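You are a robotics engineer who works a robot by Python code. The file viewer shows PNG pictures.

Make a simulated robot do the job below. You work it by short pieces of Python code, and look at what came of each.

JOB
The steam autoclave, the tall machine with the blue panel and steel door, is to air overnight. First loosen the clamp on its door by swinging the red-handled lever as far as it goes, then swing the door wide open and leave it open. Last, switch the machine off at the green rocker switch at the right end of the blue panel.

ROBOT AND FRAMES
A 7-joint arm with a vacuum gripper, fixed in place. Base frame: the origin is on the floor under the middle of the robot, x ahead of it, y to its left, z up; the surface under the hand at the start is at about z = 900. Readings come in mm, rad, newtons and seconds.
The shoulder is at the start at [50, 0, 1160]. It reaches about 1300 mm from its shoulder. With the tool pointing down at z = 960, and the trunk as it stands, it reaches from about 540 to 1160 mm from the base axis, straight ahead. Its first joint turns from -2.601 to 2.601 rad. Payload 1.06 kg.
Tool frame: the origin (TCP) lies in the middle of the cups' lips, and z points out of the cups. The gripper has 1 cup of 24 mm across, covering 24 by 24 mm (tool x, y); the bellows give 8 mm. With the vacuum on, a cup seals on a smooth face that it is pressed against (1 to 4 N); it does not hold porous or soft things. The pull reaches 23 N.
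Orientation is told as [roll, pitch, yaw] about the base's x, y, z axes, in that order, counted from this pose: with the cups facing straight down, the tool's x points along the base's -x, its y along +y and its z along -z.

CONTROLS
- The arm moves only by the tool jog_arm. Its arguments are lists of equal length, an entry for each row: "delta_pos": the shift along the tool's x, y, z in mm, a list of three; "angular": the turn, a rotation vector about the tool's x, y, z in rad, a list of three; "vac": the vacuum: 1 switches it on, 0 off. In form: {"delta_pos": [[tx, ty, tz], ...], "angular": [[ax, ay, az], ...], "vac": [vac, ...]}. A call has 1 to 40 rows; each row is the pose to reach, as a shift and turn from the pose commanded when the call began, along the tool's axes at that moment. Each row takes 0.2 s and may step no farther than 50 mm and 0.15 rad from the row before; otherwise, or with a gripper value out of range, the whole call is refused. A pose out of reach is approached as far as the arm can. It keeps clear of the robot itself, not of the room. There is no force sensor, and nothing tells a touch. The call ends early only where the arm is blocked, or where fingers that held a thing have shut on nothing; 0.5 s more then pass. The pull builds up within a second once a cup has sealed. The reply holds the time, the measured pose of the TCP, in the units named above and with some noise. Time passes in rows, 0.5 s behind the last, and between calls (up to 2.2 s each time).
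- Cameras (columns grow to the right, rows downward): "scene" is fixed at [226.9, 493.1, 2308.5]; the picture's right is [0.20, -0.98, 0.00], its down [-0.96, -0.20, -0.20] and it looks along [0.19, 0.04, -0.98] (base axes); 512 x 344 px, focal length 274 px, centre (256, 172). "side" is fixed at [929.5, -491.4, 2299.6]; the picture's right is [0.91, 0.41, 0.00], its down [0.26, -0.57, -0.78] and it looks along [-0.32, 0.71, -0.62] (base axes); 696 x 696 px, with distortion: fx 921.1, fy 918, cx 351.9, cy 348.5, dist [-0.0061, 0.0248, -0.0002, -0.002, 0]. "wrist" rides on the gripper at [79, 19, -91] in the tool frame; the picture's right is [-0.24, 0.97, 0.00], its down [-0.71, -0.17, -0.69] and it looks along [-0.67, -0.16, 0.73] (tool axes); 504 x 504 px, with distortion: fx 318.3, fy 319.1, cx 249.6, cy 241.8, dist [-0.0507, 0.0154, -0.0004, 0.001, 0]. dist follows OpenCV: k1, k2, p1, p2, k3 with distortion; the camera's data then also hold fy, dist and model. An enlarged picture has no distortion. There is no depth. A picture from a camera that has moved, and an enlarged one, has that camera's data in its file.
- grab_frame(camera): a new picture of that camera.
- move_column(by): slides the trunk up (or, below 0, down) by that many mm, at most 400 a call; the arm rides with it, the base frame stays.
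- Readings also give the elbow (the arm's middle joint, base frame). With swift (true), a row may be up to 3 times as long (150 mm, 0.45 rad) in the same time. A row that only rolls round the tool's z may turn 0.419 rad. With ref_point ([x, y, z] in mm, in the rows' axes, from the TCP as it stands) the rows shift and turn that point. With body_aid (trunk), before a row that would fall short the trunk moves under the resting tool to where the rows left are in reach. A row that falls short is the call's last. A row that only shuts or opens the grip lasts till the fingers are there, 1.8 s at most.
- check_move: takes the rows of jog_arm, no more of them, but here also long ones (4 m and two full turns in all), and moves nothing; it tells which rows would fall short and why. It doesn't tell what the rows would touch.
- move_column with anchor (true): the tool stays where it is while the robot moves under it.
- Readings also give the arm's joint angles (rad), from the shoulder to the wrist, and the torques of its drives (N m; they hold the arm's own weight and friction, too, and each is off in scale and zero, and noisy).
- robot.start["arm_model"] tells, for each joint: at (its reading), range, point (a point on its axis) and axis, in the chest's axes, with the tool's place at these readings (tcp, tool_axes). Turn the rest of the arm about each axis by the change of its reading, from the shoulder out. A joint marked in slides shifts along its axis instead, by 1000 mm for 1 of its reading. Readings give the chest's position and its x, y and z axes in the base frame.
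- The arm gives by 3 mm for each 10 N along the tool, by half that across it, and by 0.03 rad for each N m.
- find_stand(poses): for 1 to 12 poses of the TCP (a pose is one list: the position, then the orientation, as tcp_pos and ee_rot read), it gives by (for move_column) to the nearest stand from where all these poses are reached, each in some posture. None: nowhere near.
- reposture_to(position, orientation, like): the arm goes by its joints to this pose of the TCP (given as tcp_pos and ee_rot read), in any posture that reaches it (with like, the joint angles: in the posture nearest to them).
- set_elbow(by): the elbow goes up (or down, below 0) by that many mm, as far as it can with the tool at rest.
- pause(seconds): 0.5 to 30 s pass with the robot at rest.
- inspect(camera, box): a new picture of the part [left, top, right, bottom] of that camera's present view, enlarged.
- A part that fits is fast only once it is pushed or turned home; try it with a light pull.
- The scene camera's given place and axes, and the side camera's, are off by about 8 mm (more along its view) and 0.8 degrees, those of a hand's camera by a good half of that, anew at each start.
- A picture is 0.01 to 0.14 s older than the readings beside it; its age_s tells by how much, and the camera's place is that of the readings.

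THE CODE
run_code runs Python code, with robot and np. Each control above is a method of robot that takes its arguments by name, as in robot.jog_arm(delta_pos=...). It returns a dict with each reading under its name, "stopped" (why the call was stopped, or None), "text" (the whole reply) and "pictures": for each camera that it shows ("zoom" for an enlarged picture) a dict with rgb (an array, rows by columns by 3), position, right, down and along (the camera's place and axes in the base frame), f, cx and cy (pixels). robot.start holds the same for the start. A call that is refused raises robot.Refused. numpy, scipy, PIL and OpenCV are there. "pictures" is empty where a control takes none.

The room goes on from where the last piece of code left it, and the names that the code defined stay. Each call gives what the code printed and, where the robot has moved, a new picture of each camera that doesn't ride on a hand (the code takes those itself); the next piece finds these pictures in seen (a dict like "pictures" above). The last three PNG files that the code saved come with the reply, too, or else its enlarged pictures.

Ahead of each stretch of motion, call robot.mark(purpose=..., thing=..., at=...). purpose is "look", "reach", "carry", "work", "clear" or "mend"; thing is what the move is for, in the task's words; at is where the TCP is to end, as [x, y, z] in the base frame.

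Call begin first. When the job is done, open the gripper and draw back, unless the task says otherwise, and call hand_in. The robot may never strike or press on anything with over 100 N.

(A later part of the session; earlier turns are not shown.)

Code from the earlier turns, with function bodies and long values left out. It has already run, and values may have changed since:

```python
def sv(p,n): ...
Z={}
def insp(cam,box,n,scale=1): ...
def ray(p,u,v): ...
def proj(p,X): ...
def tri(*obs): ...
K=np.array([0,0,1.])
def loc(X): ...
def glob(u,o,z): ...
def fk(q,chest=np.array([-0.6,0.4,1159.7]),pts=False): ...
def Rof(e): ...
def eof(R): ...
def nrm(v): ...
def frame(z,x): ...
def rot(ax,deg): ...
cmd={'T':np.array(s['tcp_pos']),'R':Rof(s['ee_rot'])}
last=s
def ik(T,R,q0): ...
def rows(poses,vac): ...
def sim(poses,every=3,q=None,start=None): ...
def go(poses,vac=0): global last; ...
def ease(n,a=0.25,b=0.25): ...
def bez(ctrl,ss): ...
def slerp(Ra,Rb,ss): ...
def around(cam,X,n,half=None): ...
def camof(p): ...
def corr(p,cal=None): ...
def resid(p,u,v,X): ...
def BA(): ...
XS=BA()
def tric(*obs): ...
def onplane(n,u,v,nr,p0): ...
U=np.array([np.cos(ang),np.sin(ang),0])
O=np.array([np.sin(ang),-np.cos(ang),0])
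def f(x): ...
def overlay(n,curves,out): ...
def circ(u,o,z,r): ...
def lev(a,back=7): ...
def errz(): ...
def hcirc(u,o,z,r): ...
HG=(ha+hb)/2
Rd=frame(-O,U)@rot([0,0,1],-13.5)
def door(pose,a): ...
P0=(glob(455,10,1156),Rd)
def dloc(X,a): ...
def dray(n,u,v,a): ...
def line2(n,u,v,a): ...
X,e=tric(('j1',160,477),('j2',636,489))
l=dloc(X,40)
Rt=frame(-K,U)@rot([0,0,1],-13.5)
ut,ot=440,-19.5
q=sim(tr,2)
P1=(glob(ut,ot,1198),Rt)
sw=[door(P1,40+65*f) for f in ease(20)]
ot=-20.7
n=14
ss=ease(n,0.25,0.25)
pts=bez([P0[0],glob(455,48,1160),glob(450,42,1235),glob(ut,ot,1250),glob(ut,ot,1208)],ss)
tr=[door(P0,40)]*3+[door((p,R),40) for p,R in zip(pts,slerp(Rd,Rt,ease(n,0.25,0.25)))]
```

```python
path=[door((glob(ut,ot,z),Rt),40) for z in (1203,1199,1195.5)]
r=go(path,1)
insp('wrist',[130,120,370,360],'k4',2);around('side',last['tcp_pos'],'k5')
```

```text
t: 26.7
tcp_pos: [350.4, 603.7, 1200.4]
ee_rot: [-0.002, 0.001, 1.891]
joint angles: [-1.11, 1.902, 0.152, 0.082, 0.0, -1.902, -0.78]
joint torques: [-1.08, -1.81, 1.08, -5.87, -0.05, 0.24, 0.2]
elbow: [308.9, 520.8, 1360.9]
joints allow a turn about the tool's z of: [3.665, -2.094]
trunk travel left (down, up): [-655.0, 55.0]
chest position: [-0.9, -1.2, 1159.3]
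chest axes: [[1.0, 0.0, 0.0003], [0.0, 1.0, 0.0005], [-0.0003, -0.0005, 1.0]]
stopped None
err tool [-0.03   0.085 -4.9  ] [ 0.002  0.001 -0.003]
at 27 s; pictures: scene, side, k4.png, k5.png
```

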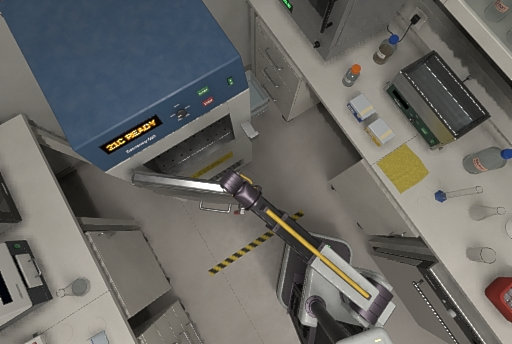

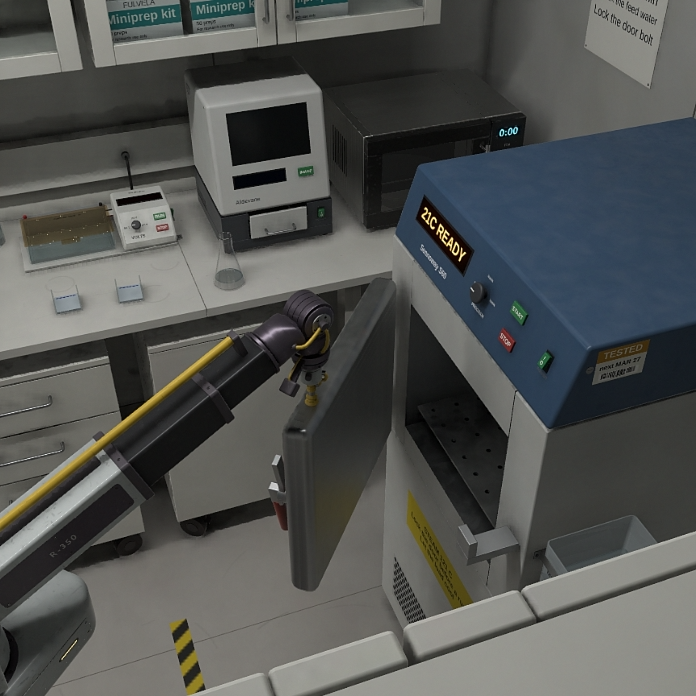

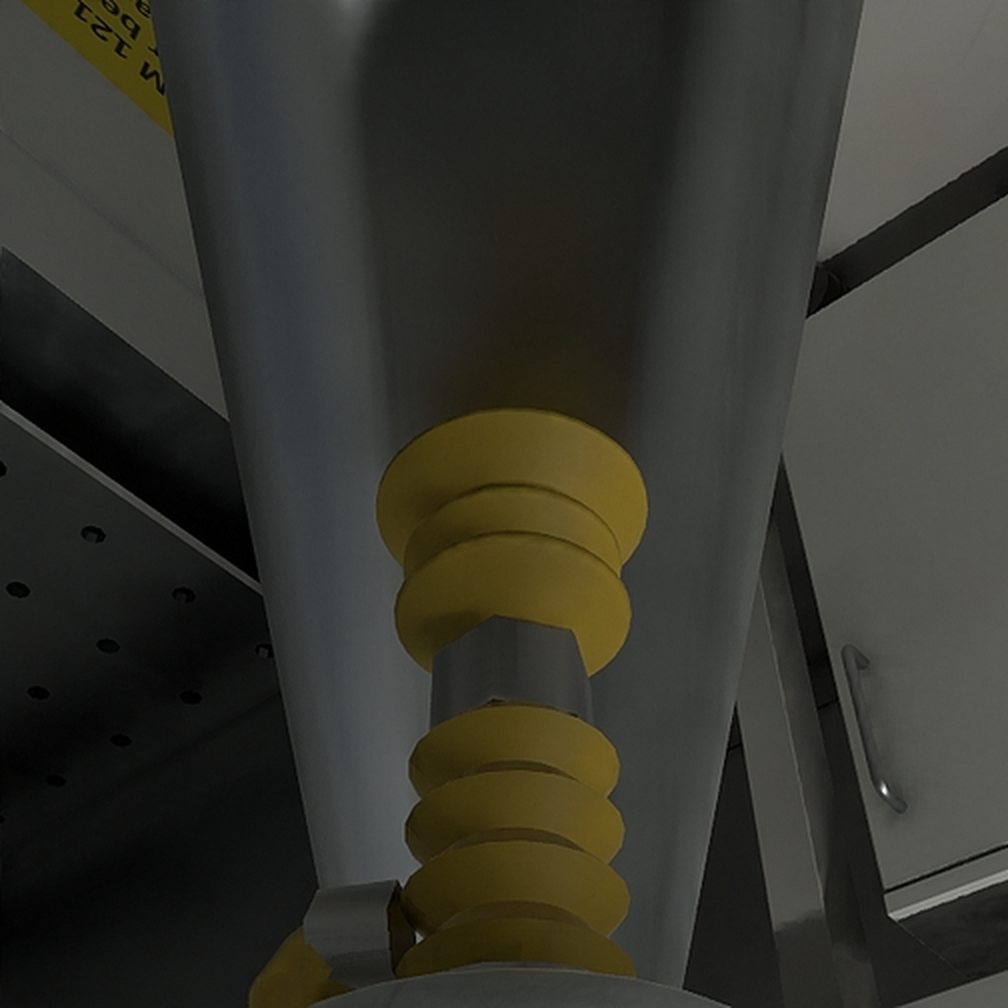

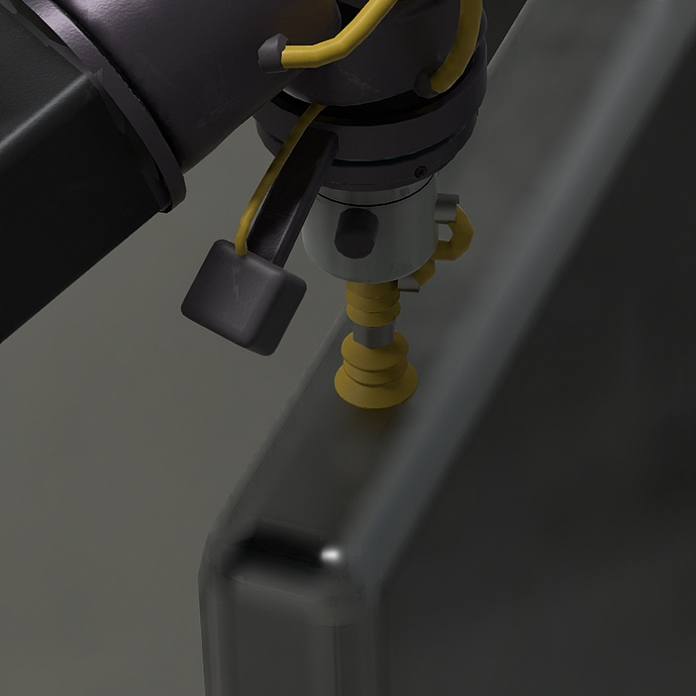

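```python
P1=(glob(ut,ot,1198.5),Rt)
robot.mark(purpose='work',thing='autoclave door',at=door(P1,101)[0].tolist())
path=[door(P1,40+51.2*f) for f in ease(21,0.35,0.35)]
r=go(path,1)
insp('wrist',[130,120,370,360],'k6',1);insp('scene',[70,130,260,300],'k7',2)
```

```text
t: 31.3
tcp_pos: [-10.5, 726.1, 1199.1]
ee_rot: [0.0, -0.003, 0.995]
joint angles: [-1.655, 1.88, 0.173, 0.112, -0.002, -1.88, 0.661]
joint torques: [-4.36, 4.82, 3.77, -3.3, 0.73, 0.14, 0.1]
elbow: [0.0, 628.6, 1362.5]
joints allow a turn about the tool's z of: [2.269, -3.665]
trunk travel left (down, up): [-655.0, 55.0]
chest position: [0.1, -0.8, 1160.0]
chest axes: [[1.0, 0.0, -0.0004], [0.0, 1.0, -0.0002], [0.0004, 0.0002, 1.0]]
stopped None
err tool [-1.09   0.573 -0.6  ] [-0.    -0.003 -0.   ]
at 31 s; pictures: scene, side, k6.png, k7.png
```

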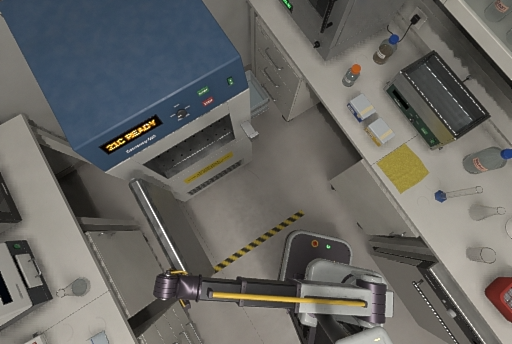

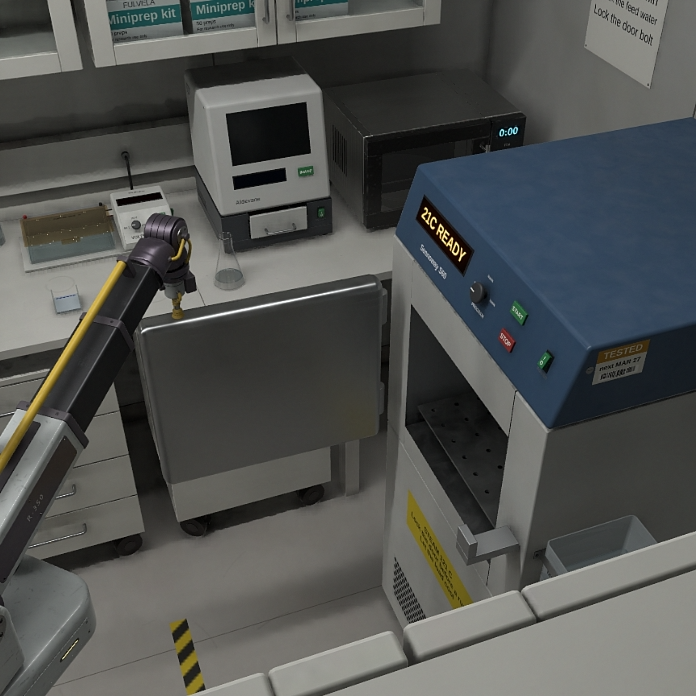

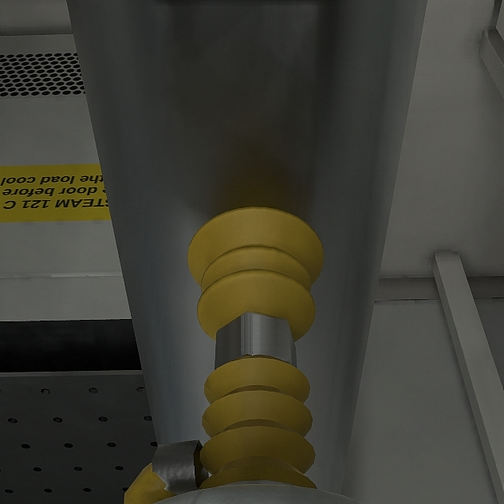

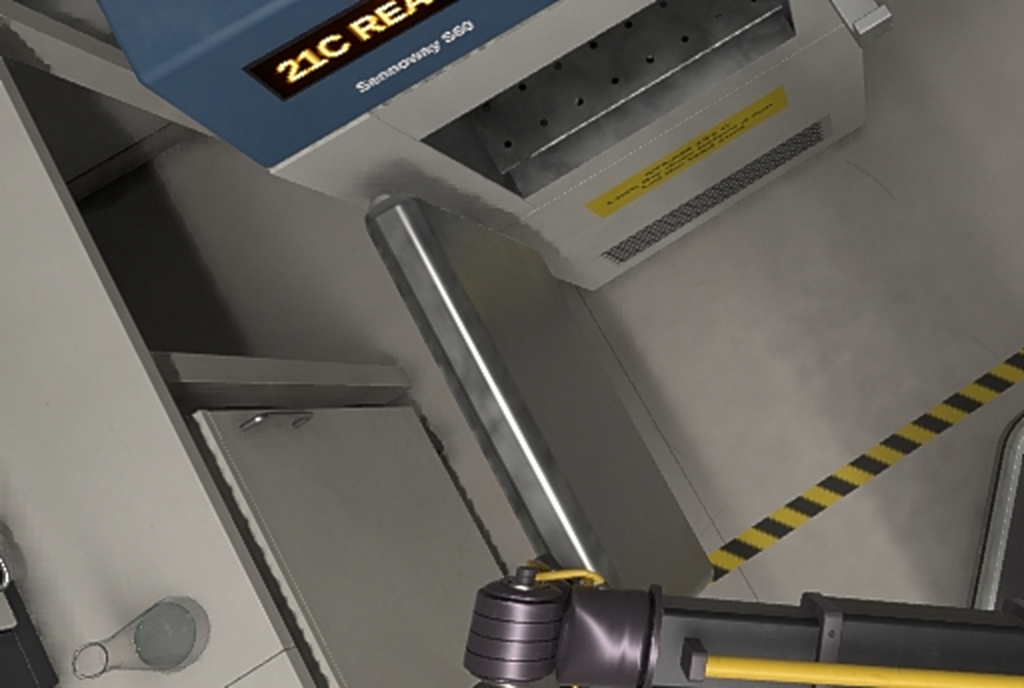

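```python
a0=91.2
for a1 in (96,100.6):
    r=go([door(P1,a0+(a1-a0)*f) for f in (0.18,0.52,0.85,1)],1);a0=a1
    lag=dloc(r['tcp_pos'],a1)[1]-ot;print('lag',lag)
    if r['stopped'] or lag<-2.2: break
insp('wrist',[130,120,370,360],'k8',1);insp('scene',[70,130,260,300],'k9',2)
```

```text
t: 32.4
tcp_pos: [-34.6, 751.3, 1199.8]
ee_rot: [-0.001, 0.001, 0.906]
joint angles: [-1.684, 1.869, 0.187, 0.126, 0.0, -1.868, 0.777]
joint torques: [-4.01, 2.84, 2.73, -4.02, 0.85, 0.16, 0.18]
elbow: [-26.3, 654.1, 1361.3]
joints allow a turn about the tool's z of: [2.094, -3.665]
trunk travel left (down, up): [-655.0, 55.0]
chest position: [0.2, -1.0, 1160.1]
chest axes: [[1.0, 0.0, -0.0005], [0.0, 1.0, -0.0001], [0.0005, 0.0001, 1.0]]
stopped None
err tool [-0.564 -1.334 -1.3  ] [0.001 0.001 0.005]
lag -1.165710471721102
t: 33.6
tcp_pos: [-57.3, 777.9, 1199.3]
ee_rot: [0.001, 0.0, 0.826]
joint angles: [-1.709, 1.859, 0.201, 0.14, 0.0, -1.859, 0.883]
joint torques: [-3.7, 6.12, 2.9, -3.84, 0.95, 0.02, 0.07]
elbow: [-45.3, 683.4, 1361.6]
joints allow a turn about the tool's z of: [2.094, -3.84]
trunk travel left (down, up): [-655.0, 55.0]
chest position: [0.1, -0.7, 1160.0]
chest axes: [[1.0, -0.0002, -0.0004], [0.0002, 1.0, -0.0004], [0.0004, 0.0004, 1.0]]
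stopped None
err tool [ 0.438 -1.541 -0.8  ] [-0.001 -0.     0.005]
lag -1.6006558514570557
at 34 s; pictures: scene, side, k8.png, k9.png
```

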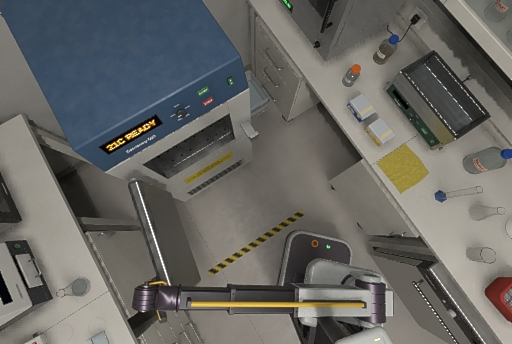

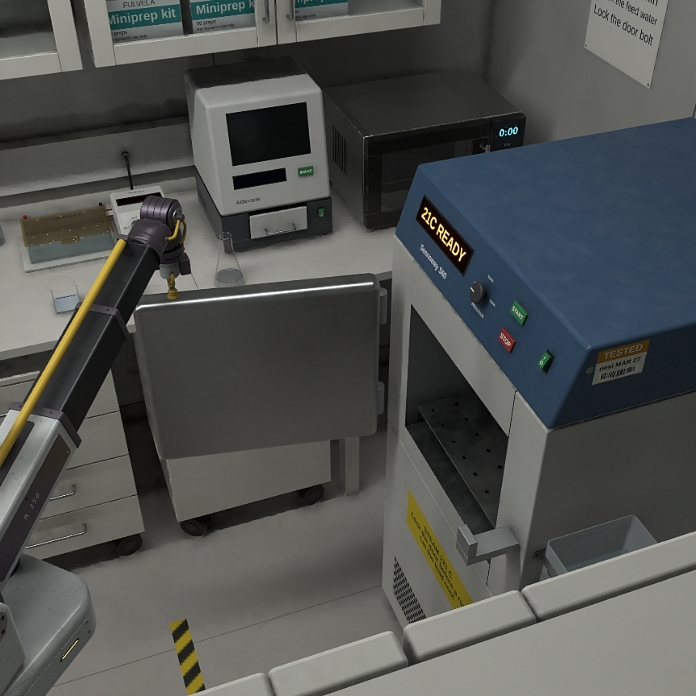

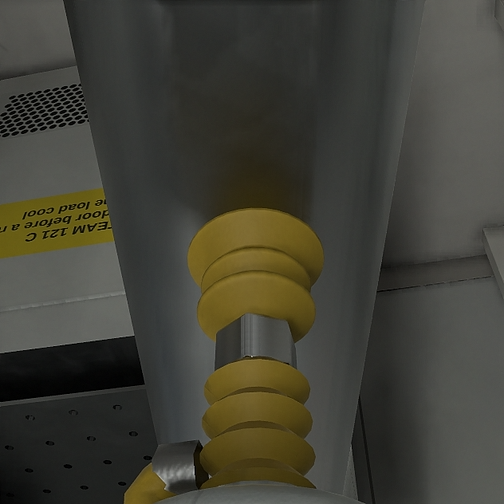

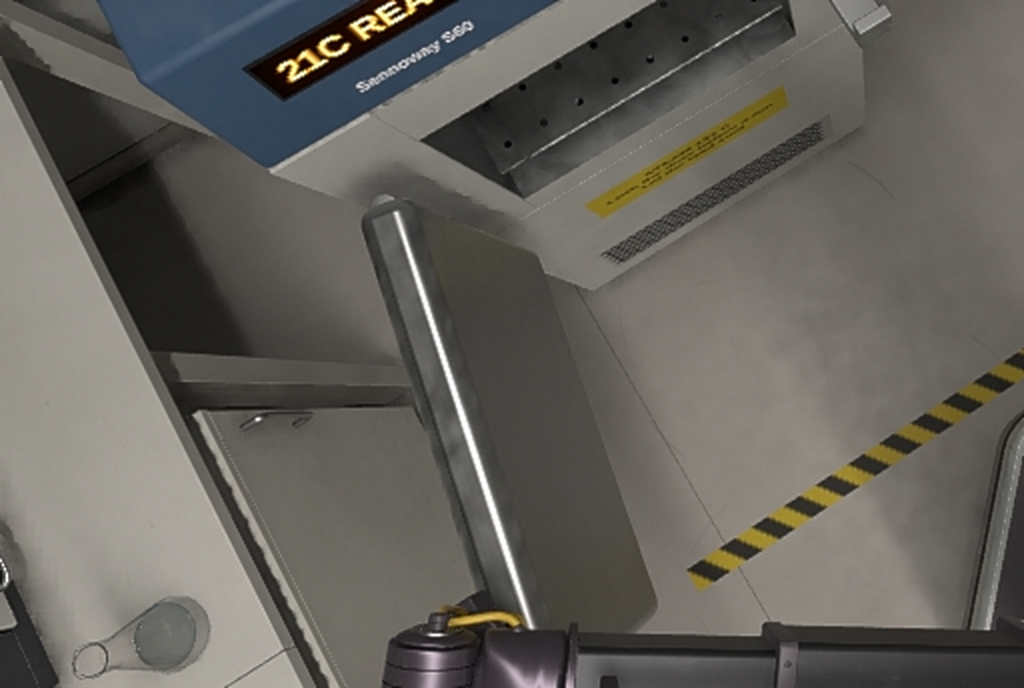

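```python
around('side',XS['swO'],'m1',20);around('scene',XS['swO'],'m2',15)
for k,o in {'bl':(('b2',344,441),('b1',539,300)),'br':(('b2',372,477),('b1',578,278)),'tl':(('b2',392,375),('b1',514,233)),'tr':(('b2',421,406),('b1',554,211))}.items():
    X,e=tric(*o);print(k,loc(X),e)
ts=np.radians(12);ds=-np.cos(ts)*O-np.sin(ts)*K
Tsw=glob(546,-62,1337)
for x in (U,-U,-K):
    R=frame(ds,x)@rot([0,0,1],-13.5);print(ik(Tsw-ds*40,R,np.array([-0.8,1.8,0.2,0.1,0,-0.5,0.5])))
```

```text
bl [ 538.828  -64.645 1340.669] [0.0, 0.0]
br [ 553.696  -65.211 1339.263] [0.0, 0.0]
tl [ 539.568  -76.872 1361.436] [0.7, 0.7]
tr [ 554.249  -77.069 1361.398] [0.3, 0.3]
[-0.808  1.866  0.197  0.097 -0.057 -0.506 -1.751]
[-0.808  1.866  0.197  0.097 -0.057 -0.506  1.391]
[-0.808  1.866  0.197  0.097 -0.057 -0.506 -0.18 ]
at 34 s; pictures: m1.png, m2.png
```

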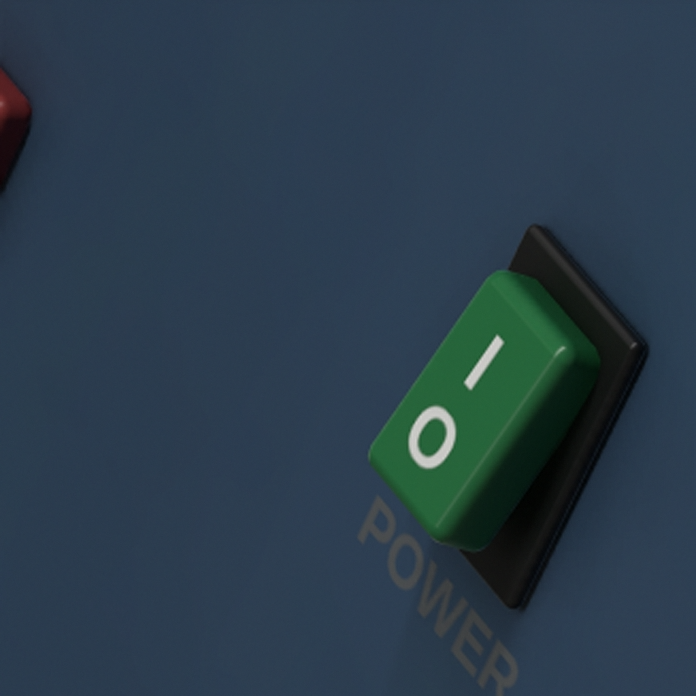

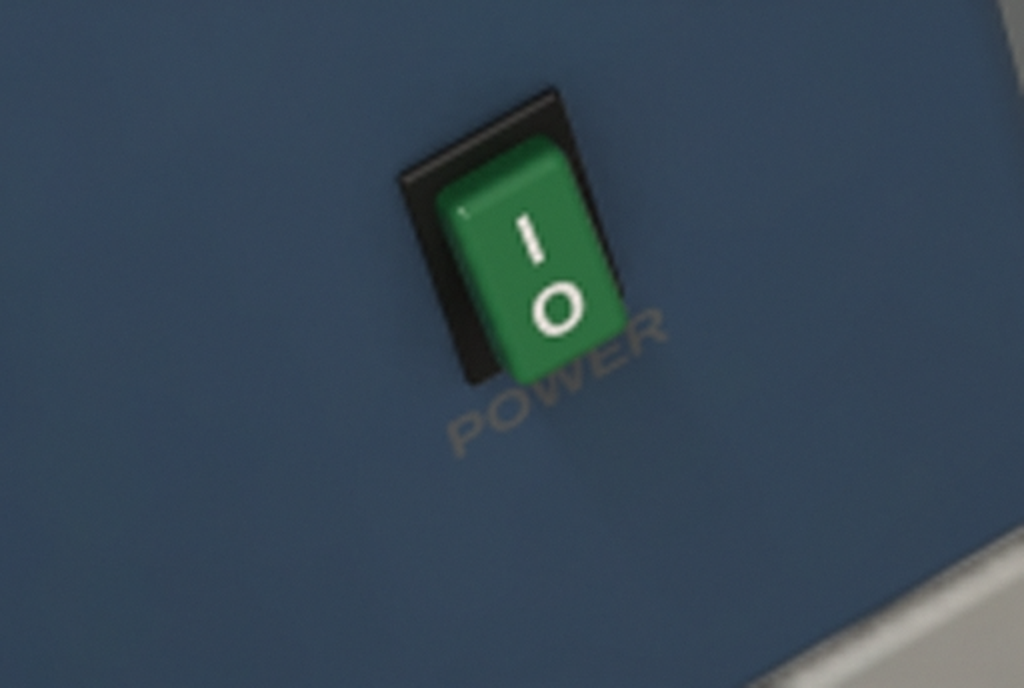

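```python
ts=np.radians(15);ds=-np.cos(ts)*O-np.sin(ts)*K
Rs=frame(ds,-U)@rot([0,0,1],-13.5)
Tsw=glob(546.4,-62.3,1334.2)
T0=cmd['T'].copy();Rq=cmd['R'].copy()
Tps=Tsw-ds*25
n=24;ss=ease(n,0.25,0.3)
pts=bez([T0,T0+K*130,glob(150,300,1350),Tps-ds*170,Tps],ss)
sr=np.r_[0,ease(n-2,0.25,0.3),1]
path=[(T0,Rq)]*2+[(T0+K*1.5,Rq)]+list(zip(pts,slerp(Rq,Rs,sr)))
q=sim(path,2)
ck=robot.check_move(**rows(path,0))['text'];print(ck)
if 'every row is in reach' in ck:
    robot.mark(purpose='reach',thing='green rocker switch',at=Tsw.tolist())
    r=go(path,0)
    insp('wrist',[150,110,350,310],'n1',2);around('side',Tsw,'n2',45);around('scene',Tsw,'n3',30)
```

```text
0 tcp [ -64.  434. 1198.] wr [ -64.  434. 1392.] cam [ -79.  513. 1290.] q [-1.71  1.86  0.2   0.14  0.   -1.86  0.88]
2 tcp [ -64.  434. 1200.] wr [ -64.  434. 1393.] cam [ -79.  513. 1291.] q [-1.71  1.86  0.2   0.14  0.   -1.86  0.88]
4 tcp [ -61.  432. 1221.] wr [ -60.  434. 1414.] cam [ -76.  512. 1311.] q [-1.71  1.88  0.2   0.14 -0.   -1.87  0.88]
6 tcp [ -29.  413. 1269.] wr [ -18.  428. 1461.] cam [ -45.  498. 1355.] q [-1.67  1.95  0.2   0.14 -0.02 -1.86  0.91]
8 tcp [  37.  375. 1305.] wr [  63.  413. 1492.] cam [  18.  467. 1382.] q [-1.58  2.01  0.18  0.12 -0.05 -1.78  0.93]
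10 tcp [ 111.  333. 1326.] wr [ 149.  397. 1504.] cam [  87.  431. 1394.] q [-1.47  2.05  0.16  0.1  -0.06 -1.66  0.96]
12 tcp [ 187.  289. 1340.] wr [ 232.  380. 1504.] cam [ 156.  391. 1399.] q [-1.35  2.08  0.15  0.09 -0.06 -1.52  0.98]
14 tcp [ 262.  244. 1350.] wr [ 309.  360. 1497.] cam [ 223.  348. 1400.] q [-1.22  2.08  0.14  0.07 -0.04 -1.37  1.01]
16 tcp [ 337.  196. 1356.] wr [ 380.  335. 1483.] cam [ 288.  300. 1398.] q [-1.1   2.06  0.13  0.07 -0.01 -1.21  1.05]
18 tcp [ 408.  145. 1360.] wr [ 444.  304. 1464.] cam [ 350.  246. 1394.] q [-0.98  2.03  0.13  0.07  0.02 -1.03  1.1 ]
20 tcp [ 475.   88. 1359.] wr [ 498.  262. 1440.] cam [ 407.  185. 1388.] q [-0.89  1.98  0.14  0.08  0.03 -0.84  1.17]
22 tcp [ 525.   28. 1354.] wr [ 534.  211. 1416.] cam [ 448.  120. 1379.] q [-0.83  1.92  0.16  0.1   0.01 -0.68  1.27]
24 tcp [ 545.  -20. 1345.] wr [ 546.  166. 1396.] cam [ 464.   68. 1369.] q [-0.81  1.88  0.18  0.12 -0.04 -0.58  1.37]
26 tcp [ 546.  -38. 1341.] wr [ 546.  148. 1391.] cam [ 465.   50. 1364.] q [-0.81  1.87  0.19  0.13 -0.05 -0.56  1.38]
max step 44.2 0.104
every row is in reach
t: 39.9
tcp_pos: [705.7, 677.4, 1339.4]
ee_rot: [1.3, -0.229, -0.729]
joint angles: [-0.806, 1.866, 0.18, 0.131, -0.047, -0.559, 1.381]
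joint torques: [0.23, 21.07, 11.33, 5.86, -0.06, 1.08, 0.17]
elbow: [503.7, 478.8, 1360.9]
joints allow a turn about the tool's z of: [1.571, -4.363]
trunk travel left (down, up): [-655.0, 55.0]
chest position: [-0.3, -0.9, 1160.0]
chest axes: [[1.0, 0.0, 0.0], [0.0, 1.0, -0.0002], [0.0, 0.0002, 1.0]]
stopped None
err tool [ 0.653 -1.22  -0.088] [ 0.002 -0.001 -0.001]
at 40 s; pictures: scene, side, n1.png, n2.png, n3.png
```

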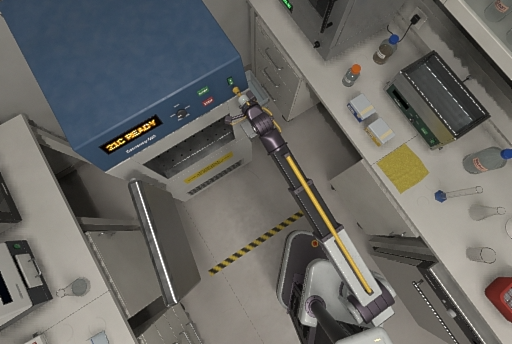

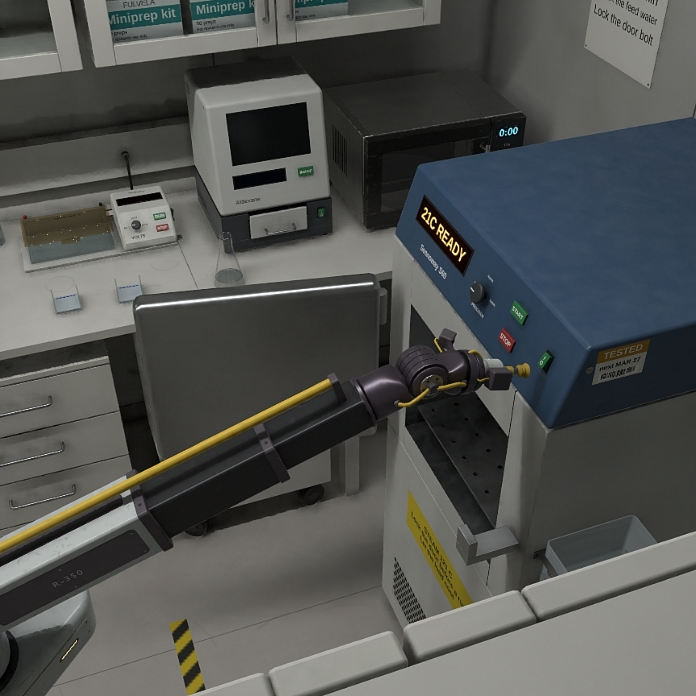

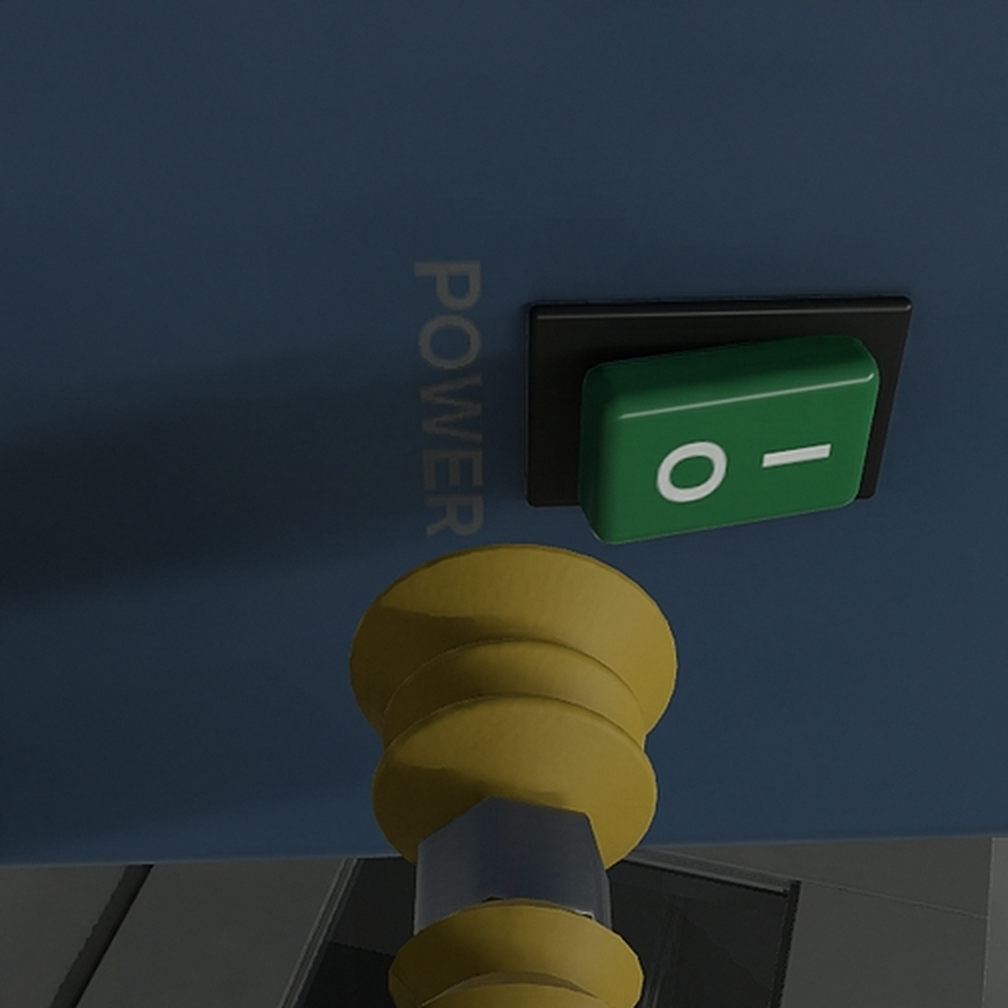

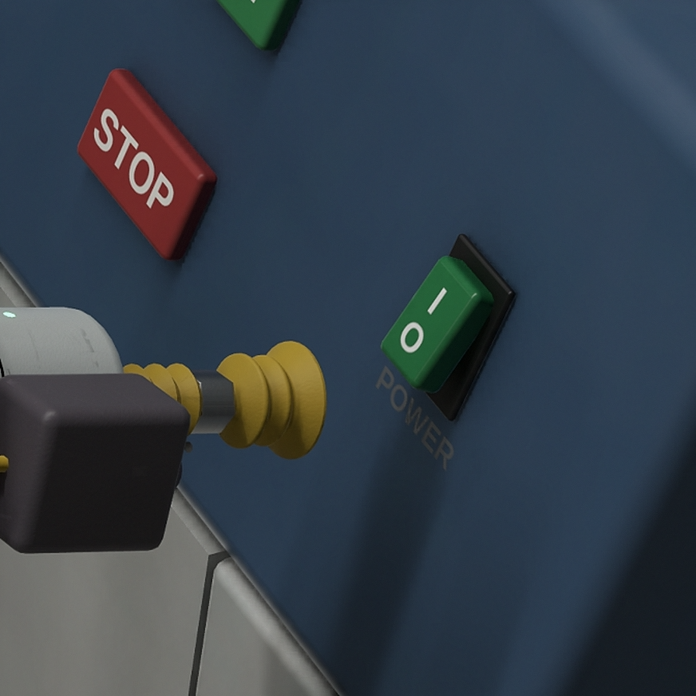

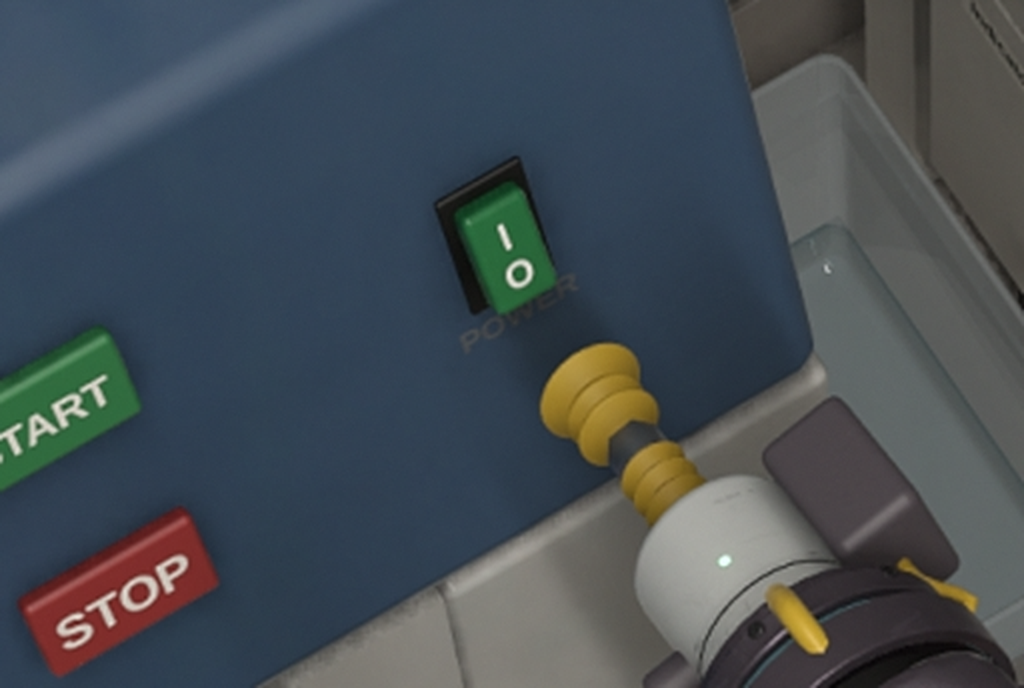

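```python
up=np.cos(ts)*K-np.sin(ts)*O;Tm=np.array(last['tcp_pos'])
def rel(X): d=X-Tm;return np.array([d@U,d@up,d@ds])
for k,o in {'O':(('n1',692,472),('n2',412,337),('n3',519,274)),'I':(('n1',797,456),('n2',437,301),('n3',504,237)),'low':(('n1',612,479),('n2',398,366),('n3',532,297)),'cup':(('n1',514,671),('n2',291,400),('n3',591,392))}.items():
    X,e=tric(*o);print(k,loc(X),rel(X),e)
```

```text
O [ 546.63   -66.574 1347.613] [ 0.58  15.401 25.746] [1.0, 0.4, 0.7]
I [ 546.657  -71.388 1356.102] [ 0.607 24.847 28.199] [1.0, 0.3, 0.7]
low [ 547.249  -63.904 1340.987] [ 1.199  8.31  24.882] [0.6, 0.3, 0.3]
cup [ 547.084  -38.412 1338.901] [ 1.034 -0.303  0.798] [0.7, 0.4, 0.4]
at 40 s; pictures: none, as the robot has not moved
```

```python
B=Tm+up*2.8+U*0.2
path=[(B+ds*d,Rs) for d in (5,14,22,27,31,34.5)]
robot.mark(purpose='work',thing='green rocker switch',at=path[-1][0].tolist())
r=go(path,0)
insp('wrist',[150,140,350,340],'n4',1);around('side',Tsw,'n5',45)
```

```text
t: 41.6
tcp_pos: [728.9, 701.2, 1333.3]
ee_rot: [1.3, -0.229, -0.729]
joint angles: [-0.805, 1.847, 0.194, 0.147, -0.047, -0.539, 1.381]
joint torques: [0.31, 22.37, 15.61, 9.21, -0.03, 1.58, 0.17]
elbow: [530.0, 500.4, 1355.2]
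joints allow a turn about the tool's z of: [1.571, -4.363]
trunk travel left (down, up): [-655.0, 55.0]
chest position: [-0.1, 0.4, 1159.2]
chest axes: [[1.0, 0.0, 0.0003], [0.0, 1.0, 0.0002], [-0.0003, -0.0002, 1.0]]
stopped None
err tool [ 0.798  0.098 -0.822] [ 0.002 -0.001 -0.001]
at 42 s; pictures: scene, side, n4.png, n5.png
```

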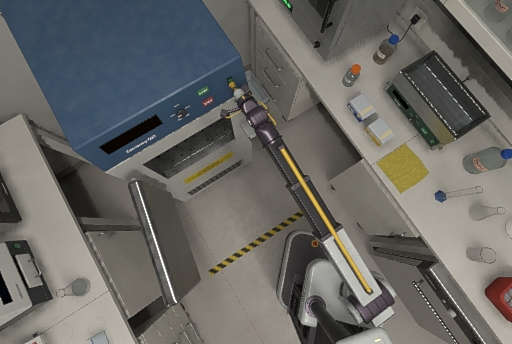

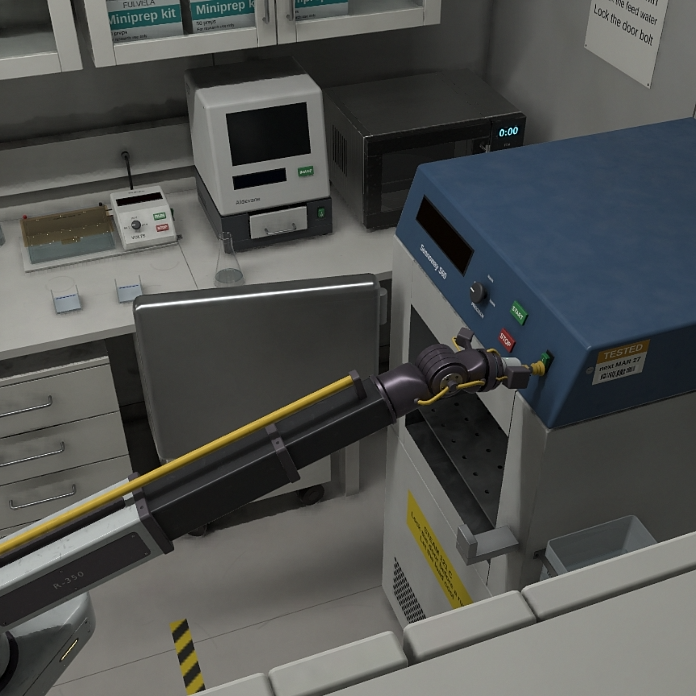

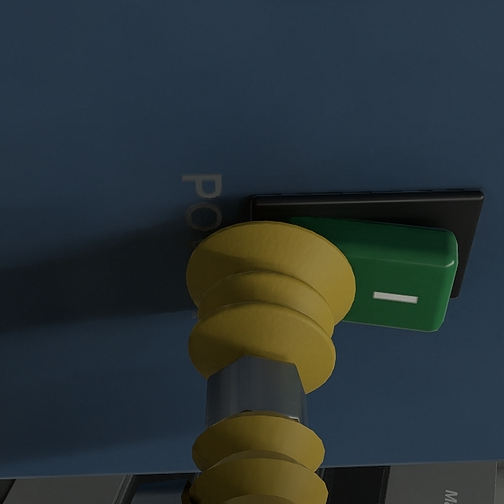

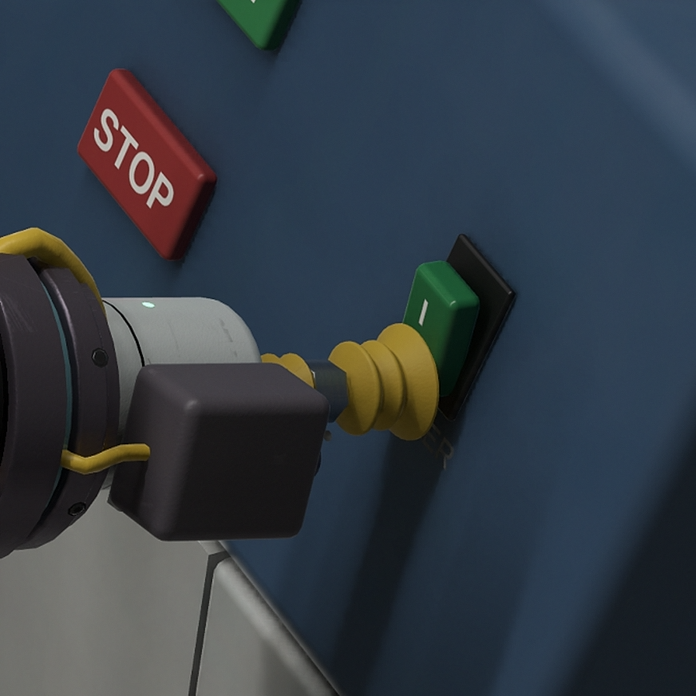

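```python
T0=cmd['T'].copy();Te=T0-ds*160
robot.mark(purpose='clear',thing='green rocker switch',at=Te.tolist())
r=go([(T0+(Te-T0)*f,Rs) for f in ease(7,0.4,0.4)],0)
around('side',Tsw,'p1',45);insp('scene',[100,170,260,330],'p2',2);insp('side',[100,260,420,500],'p3')
for a in (100,):
    for nm,X in(('top free end',glob(507,-20,1200)),('bolt tip',glob(496.5,31,1090))):
        Y=door((X,np.eye(3)),a)[0];print(nm,proj(corr(Z['p2']),Y),proj(corr(Z['p3']),Y))
```

```text
t: 43.6
tcp_pos: [622.4, 592.5, 1375.7]
ee_rot: [1.3, -0.229, -0.729]
joint angles: [-0.81, 1.967, 0.129, 0.082, -0.045, -0.661, 1.377]
joint torques: [-0.56, 18.65, 14.89, 7.72, -0.08, 1.03, 0.18]
elbow: [423.7, 394.6, 1387.0]
joints allow a turn about the tool's z of: [1.571, -4.363]
trunk travel left (down, up): [-655.0, 55.0]
chest position: [0.2, 0.6, 1159.2]
chest axes: [[1.0, 0.0, 0.0001], [0.0, 1.0, -0.0001], [-0.0001, 0.0001, 1.0]]
stopped None
err tool [-1.857  1.079  1.229] [ 0.002 -0.001 -0.001]
top free end [479.269 569.341] [ 85.236 175.901]
bolt tip [459.448 549.132] [111.988 235.571]
at 44 s; pictures: scene, side, p1.png, p2.png, p3.png
```

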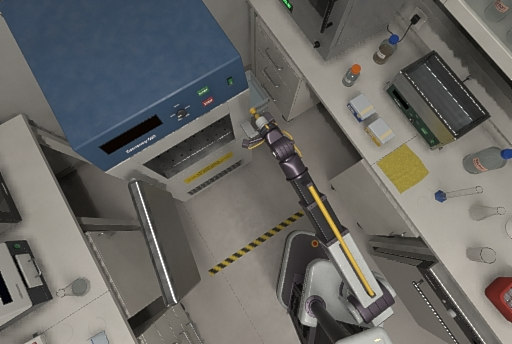

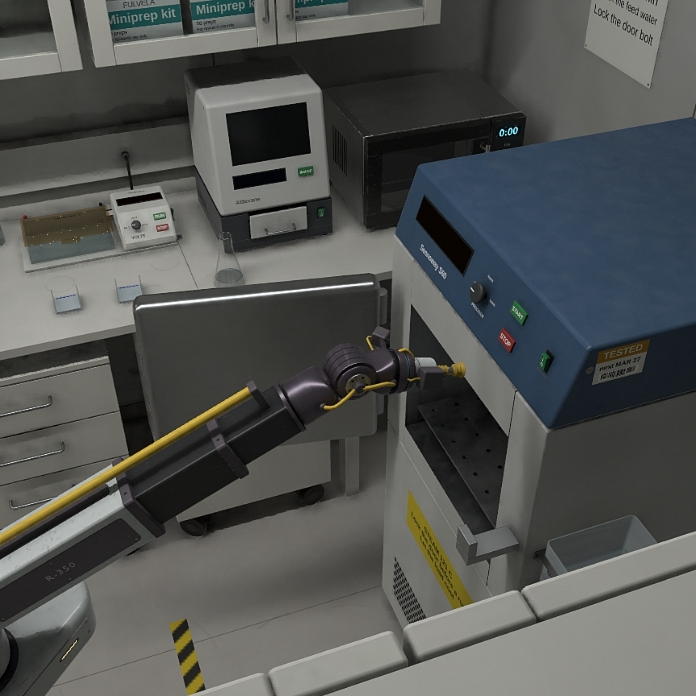

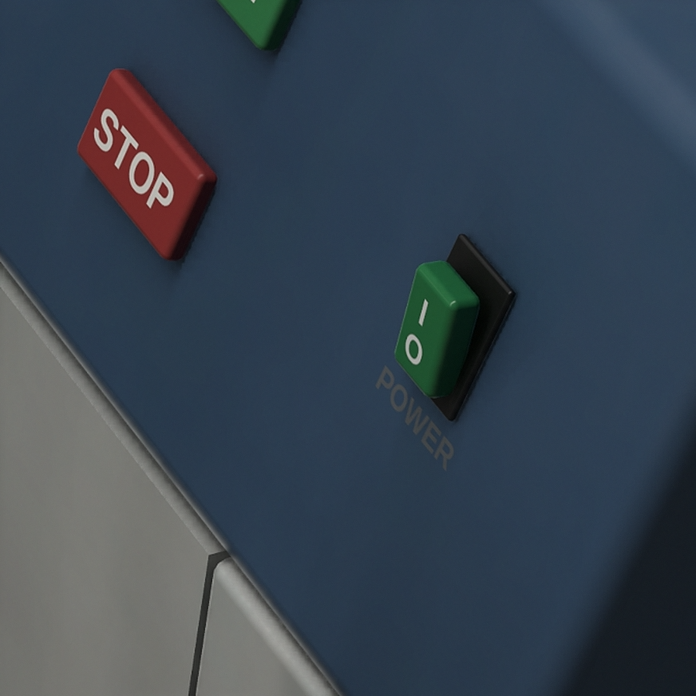

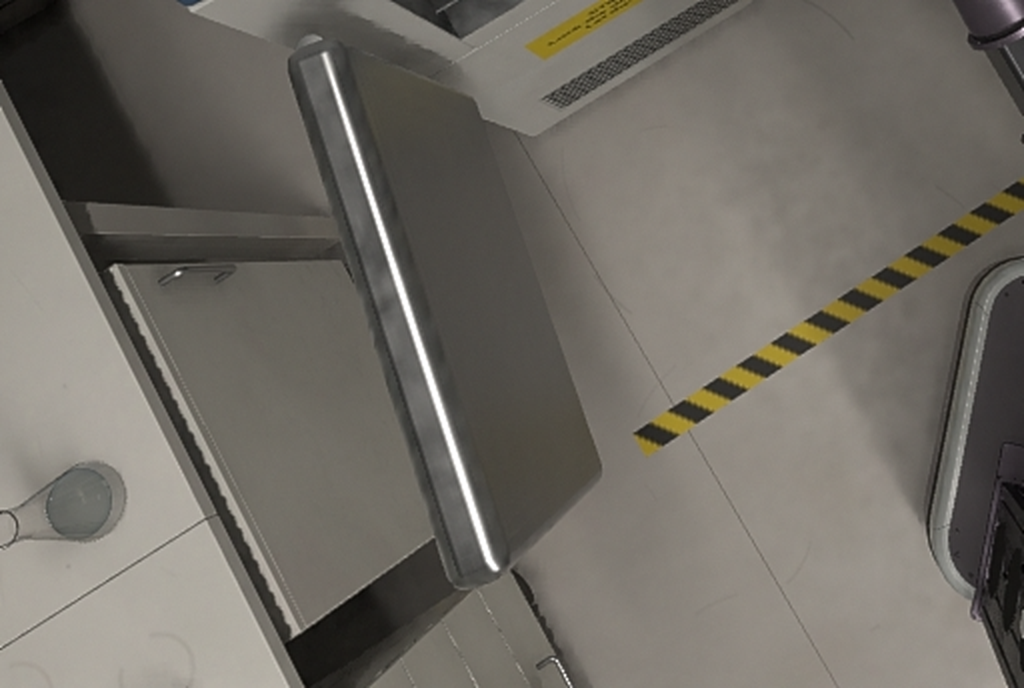

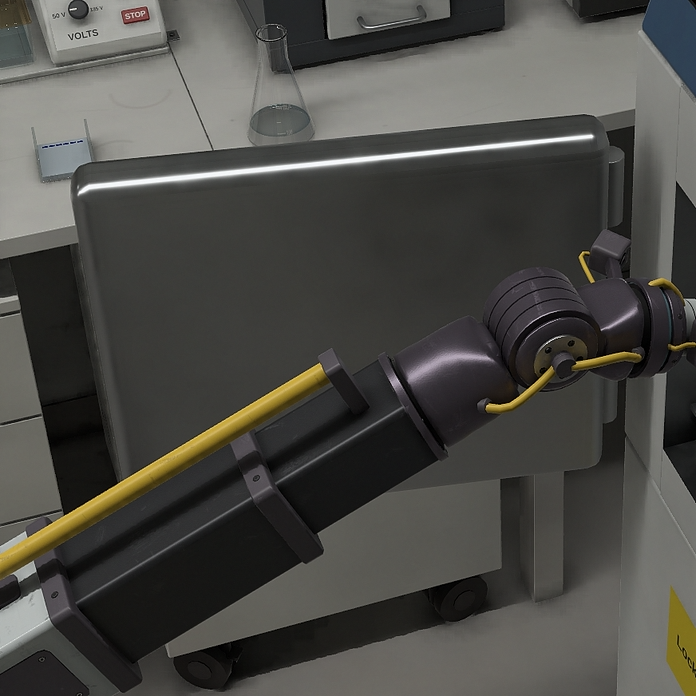

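Request:
hand_in()

```text
Handed in.
```

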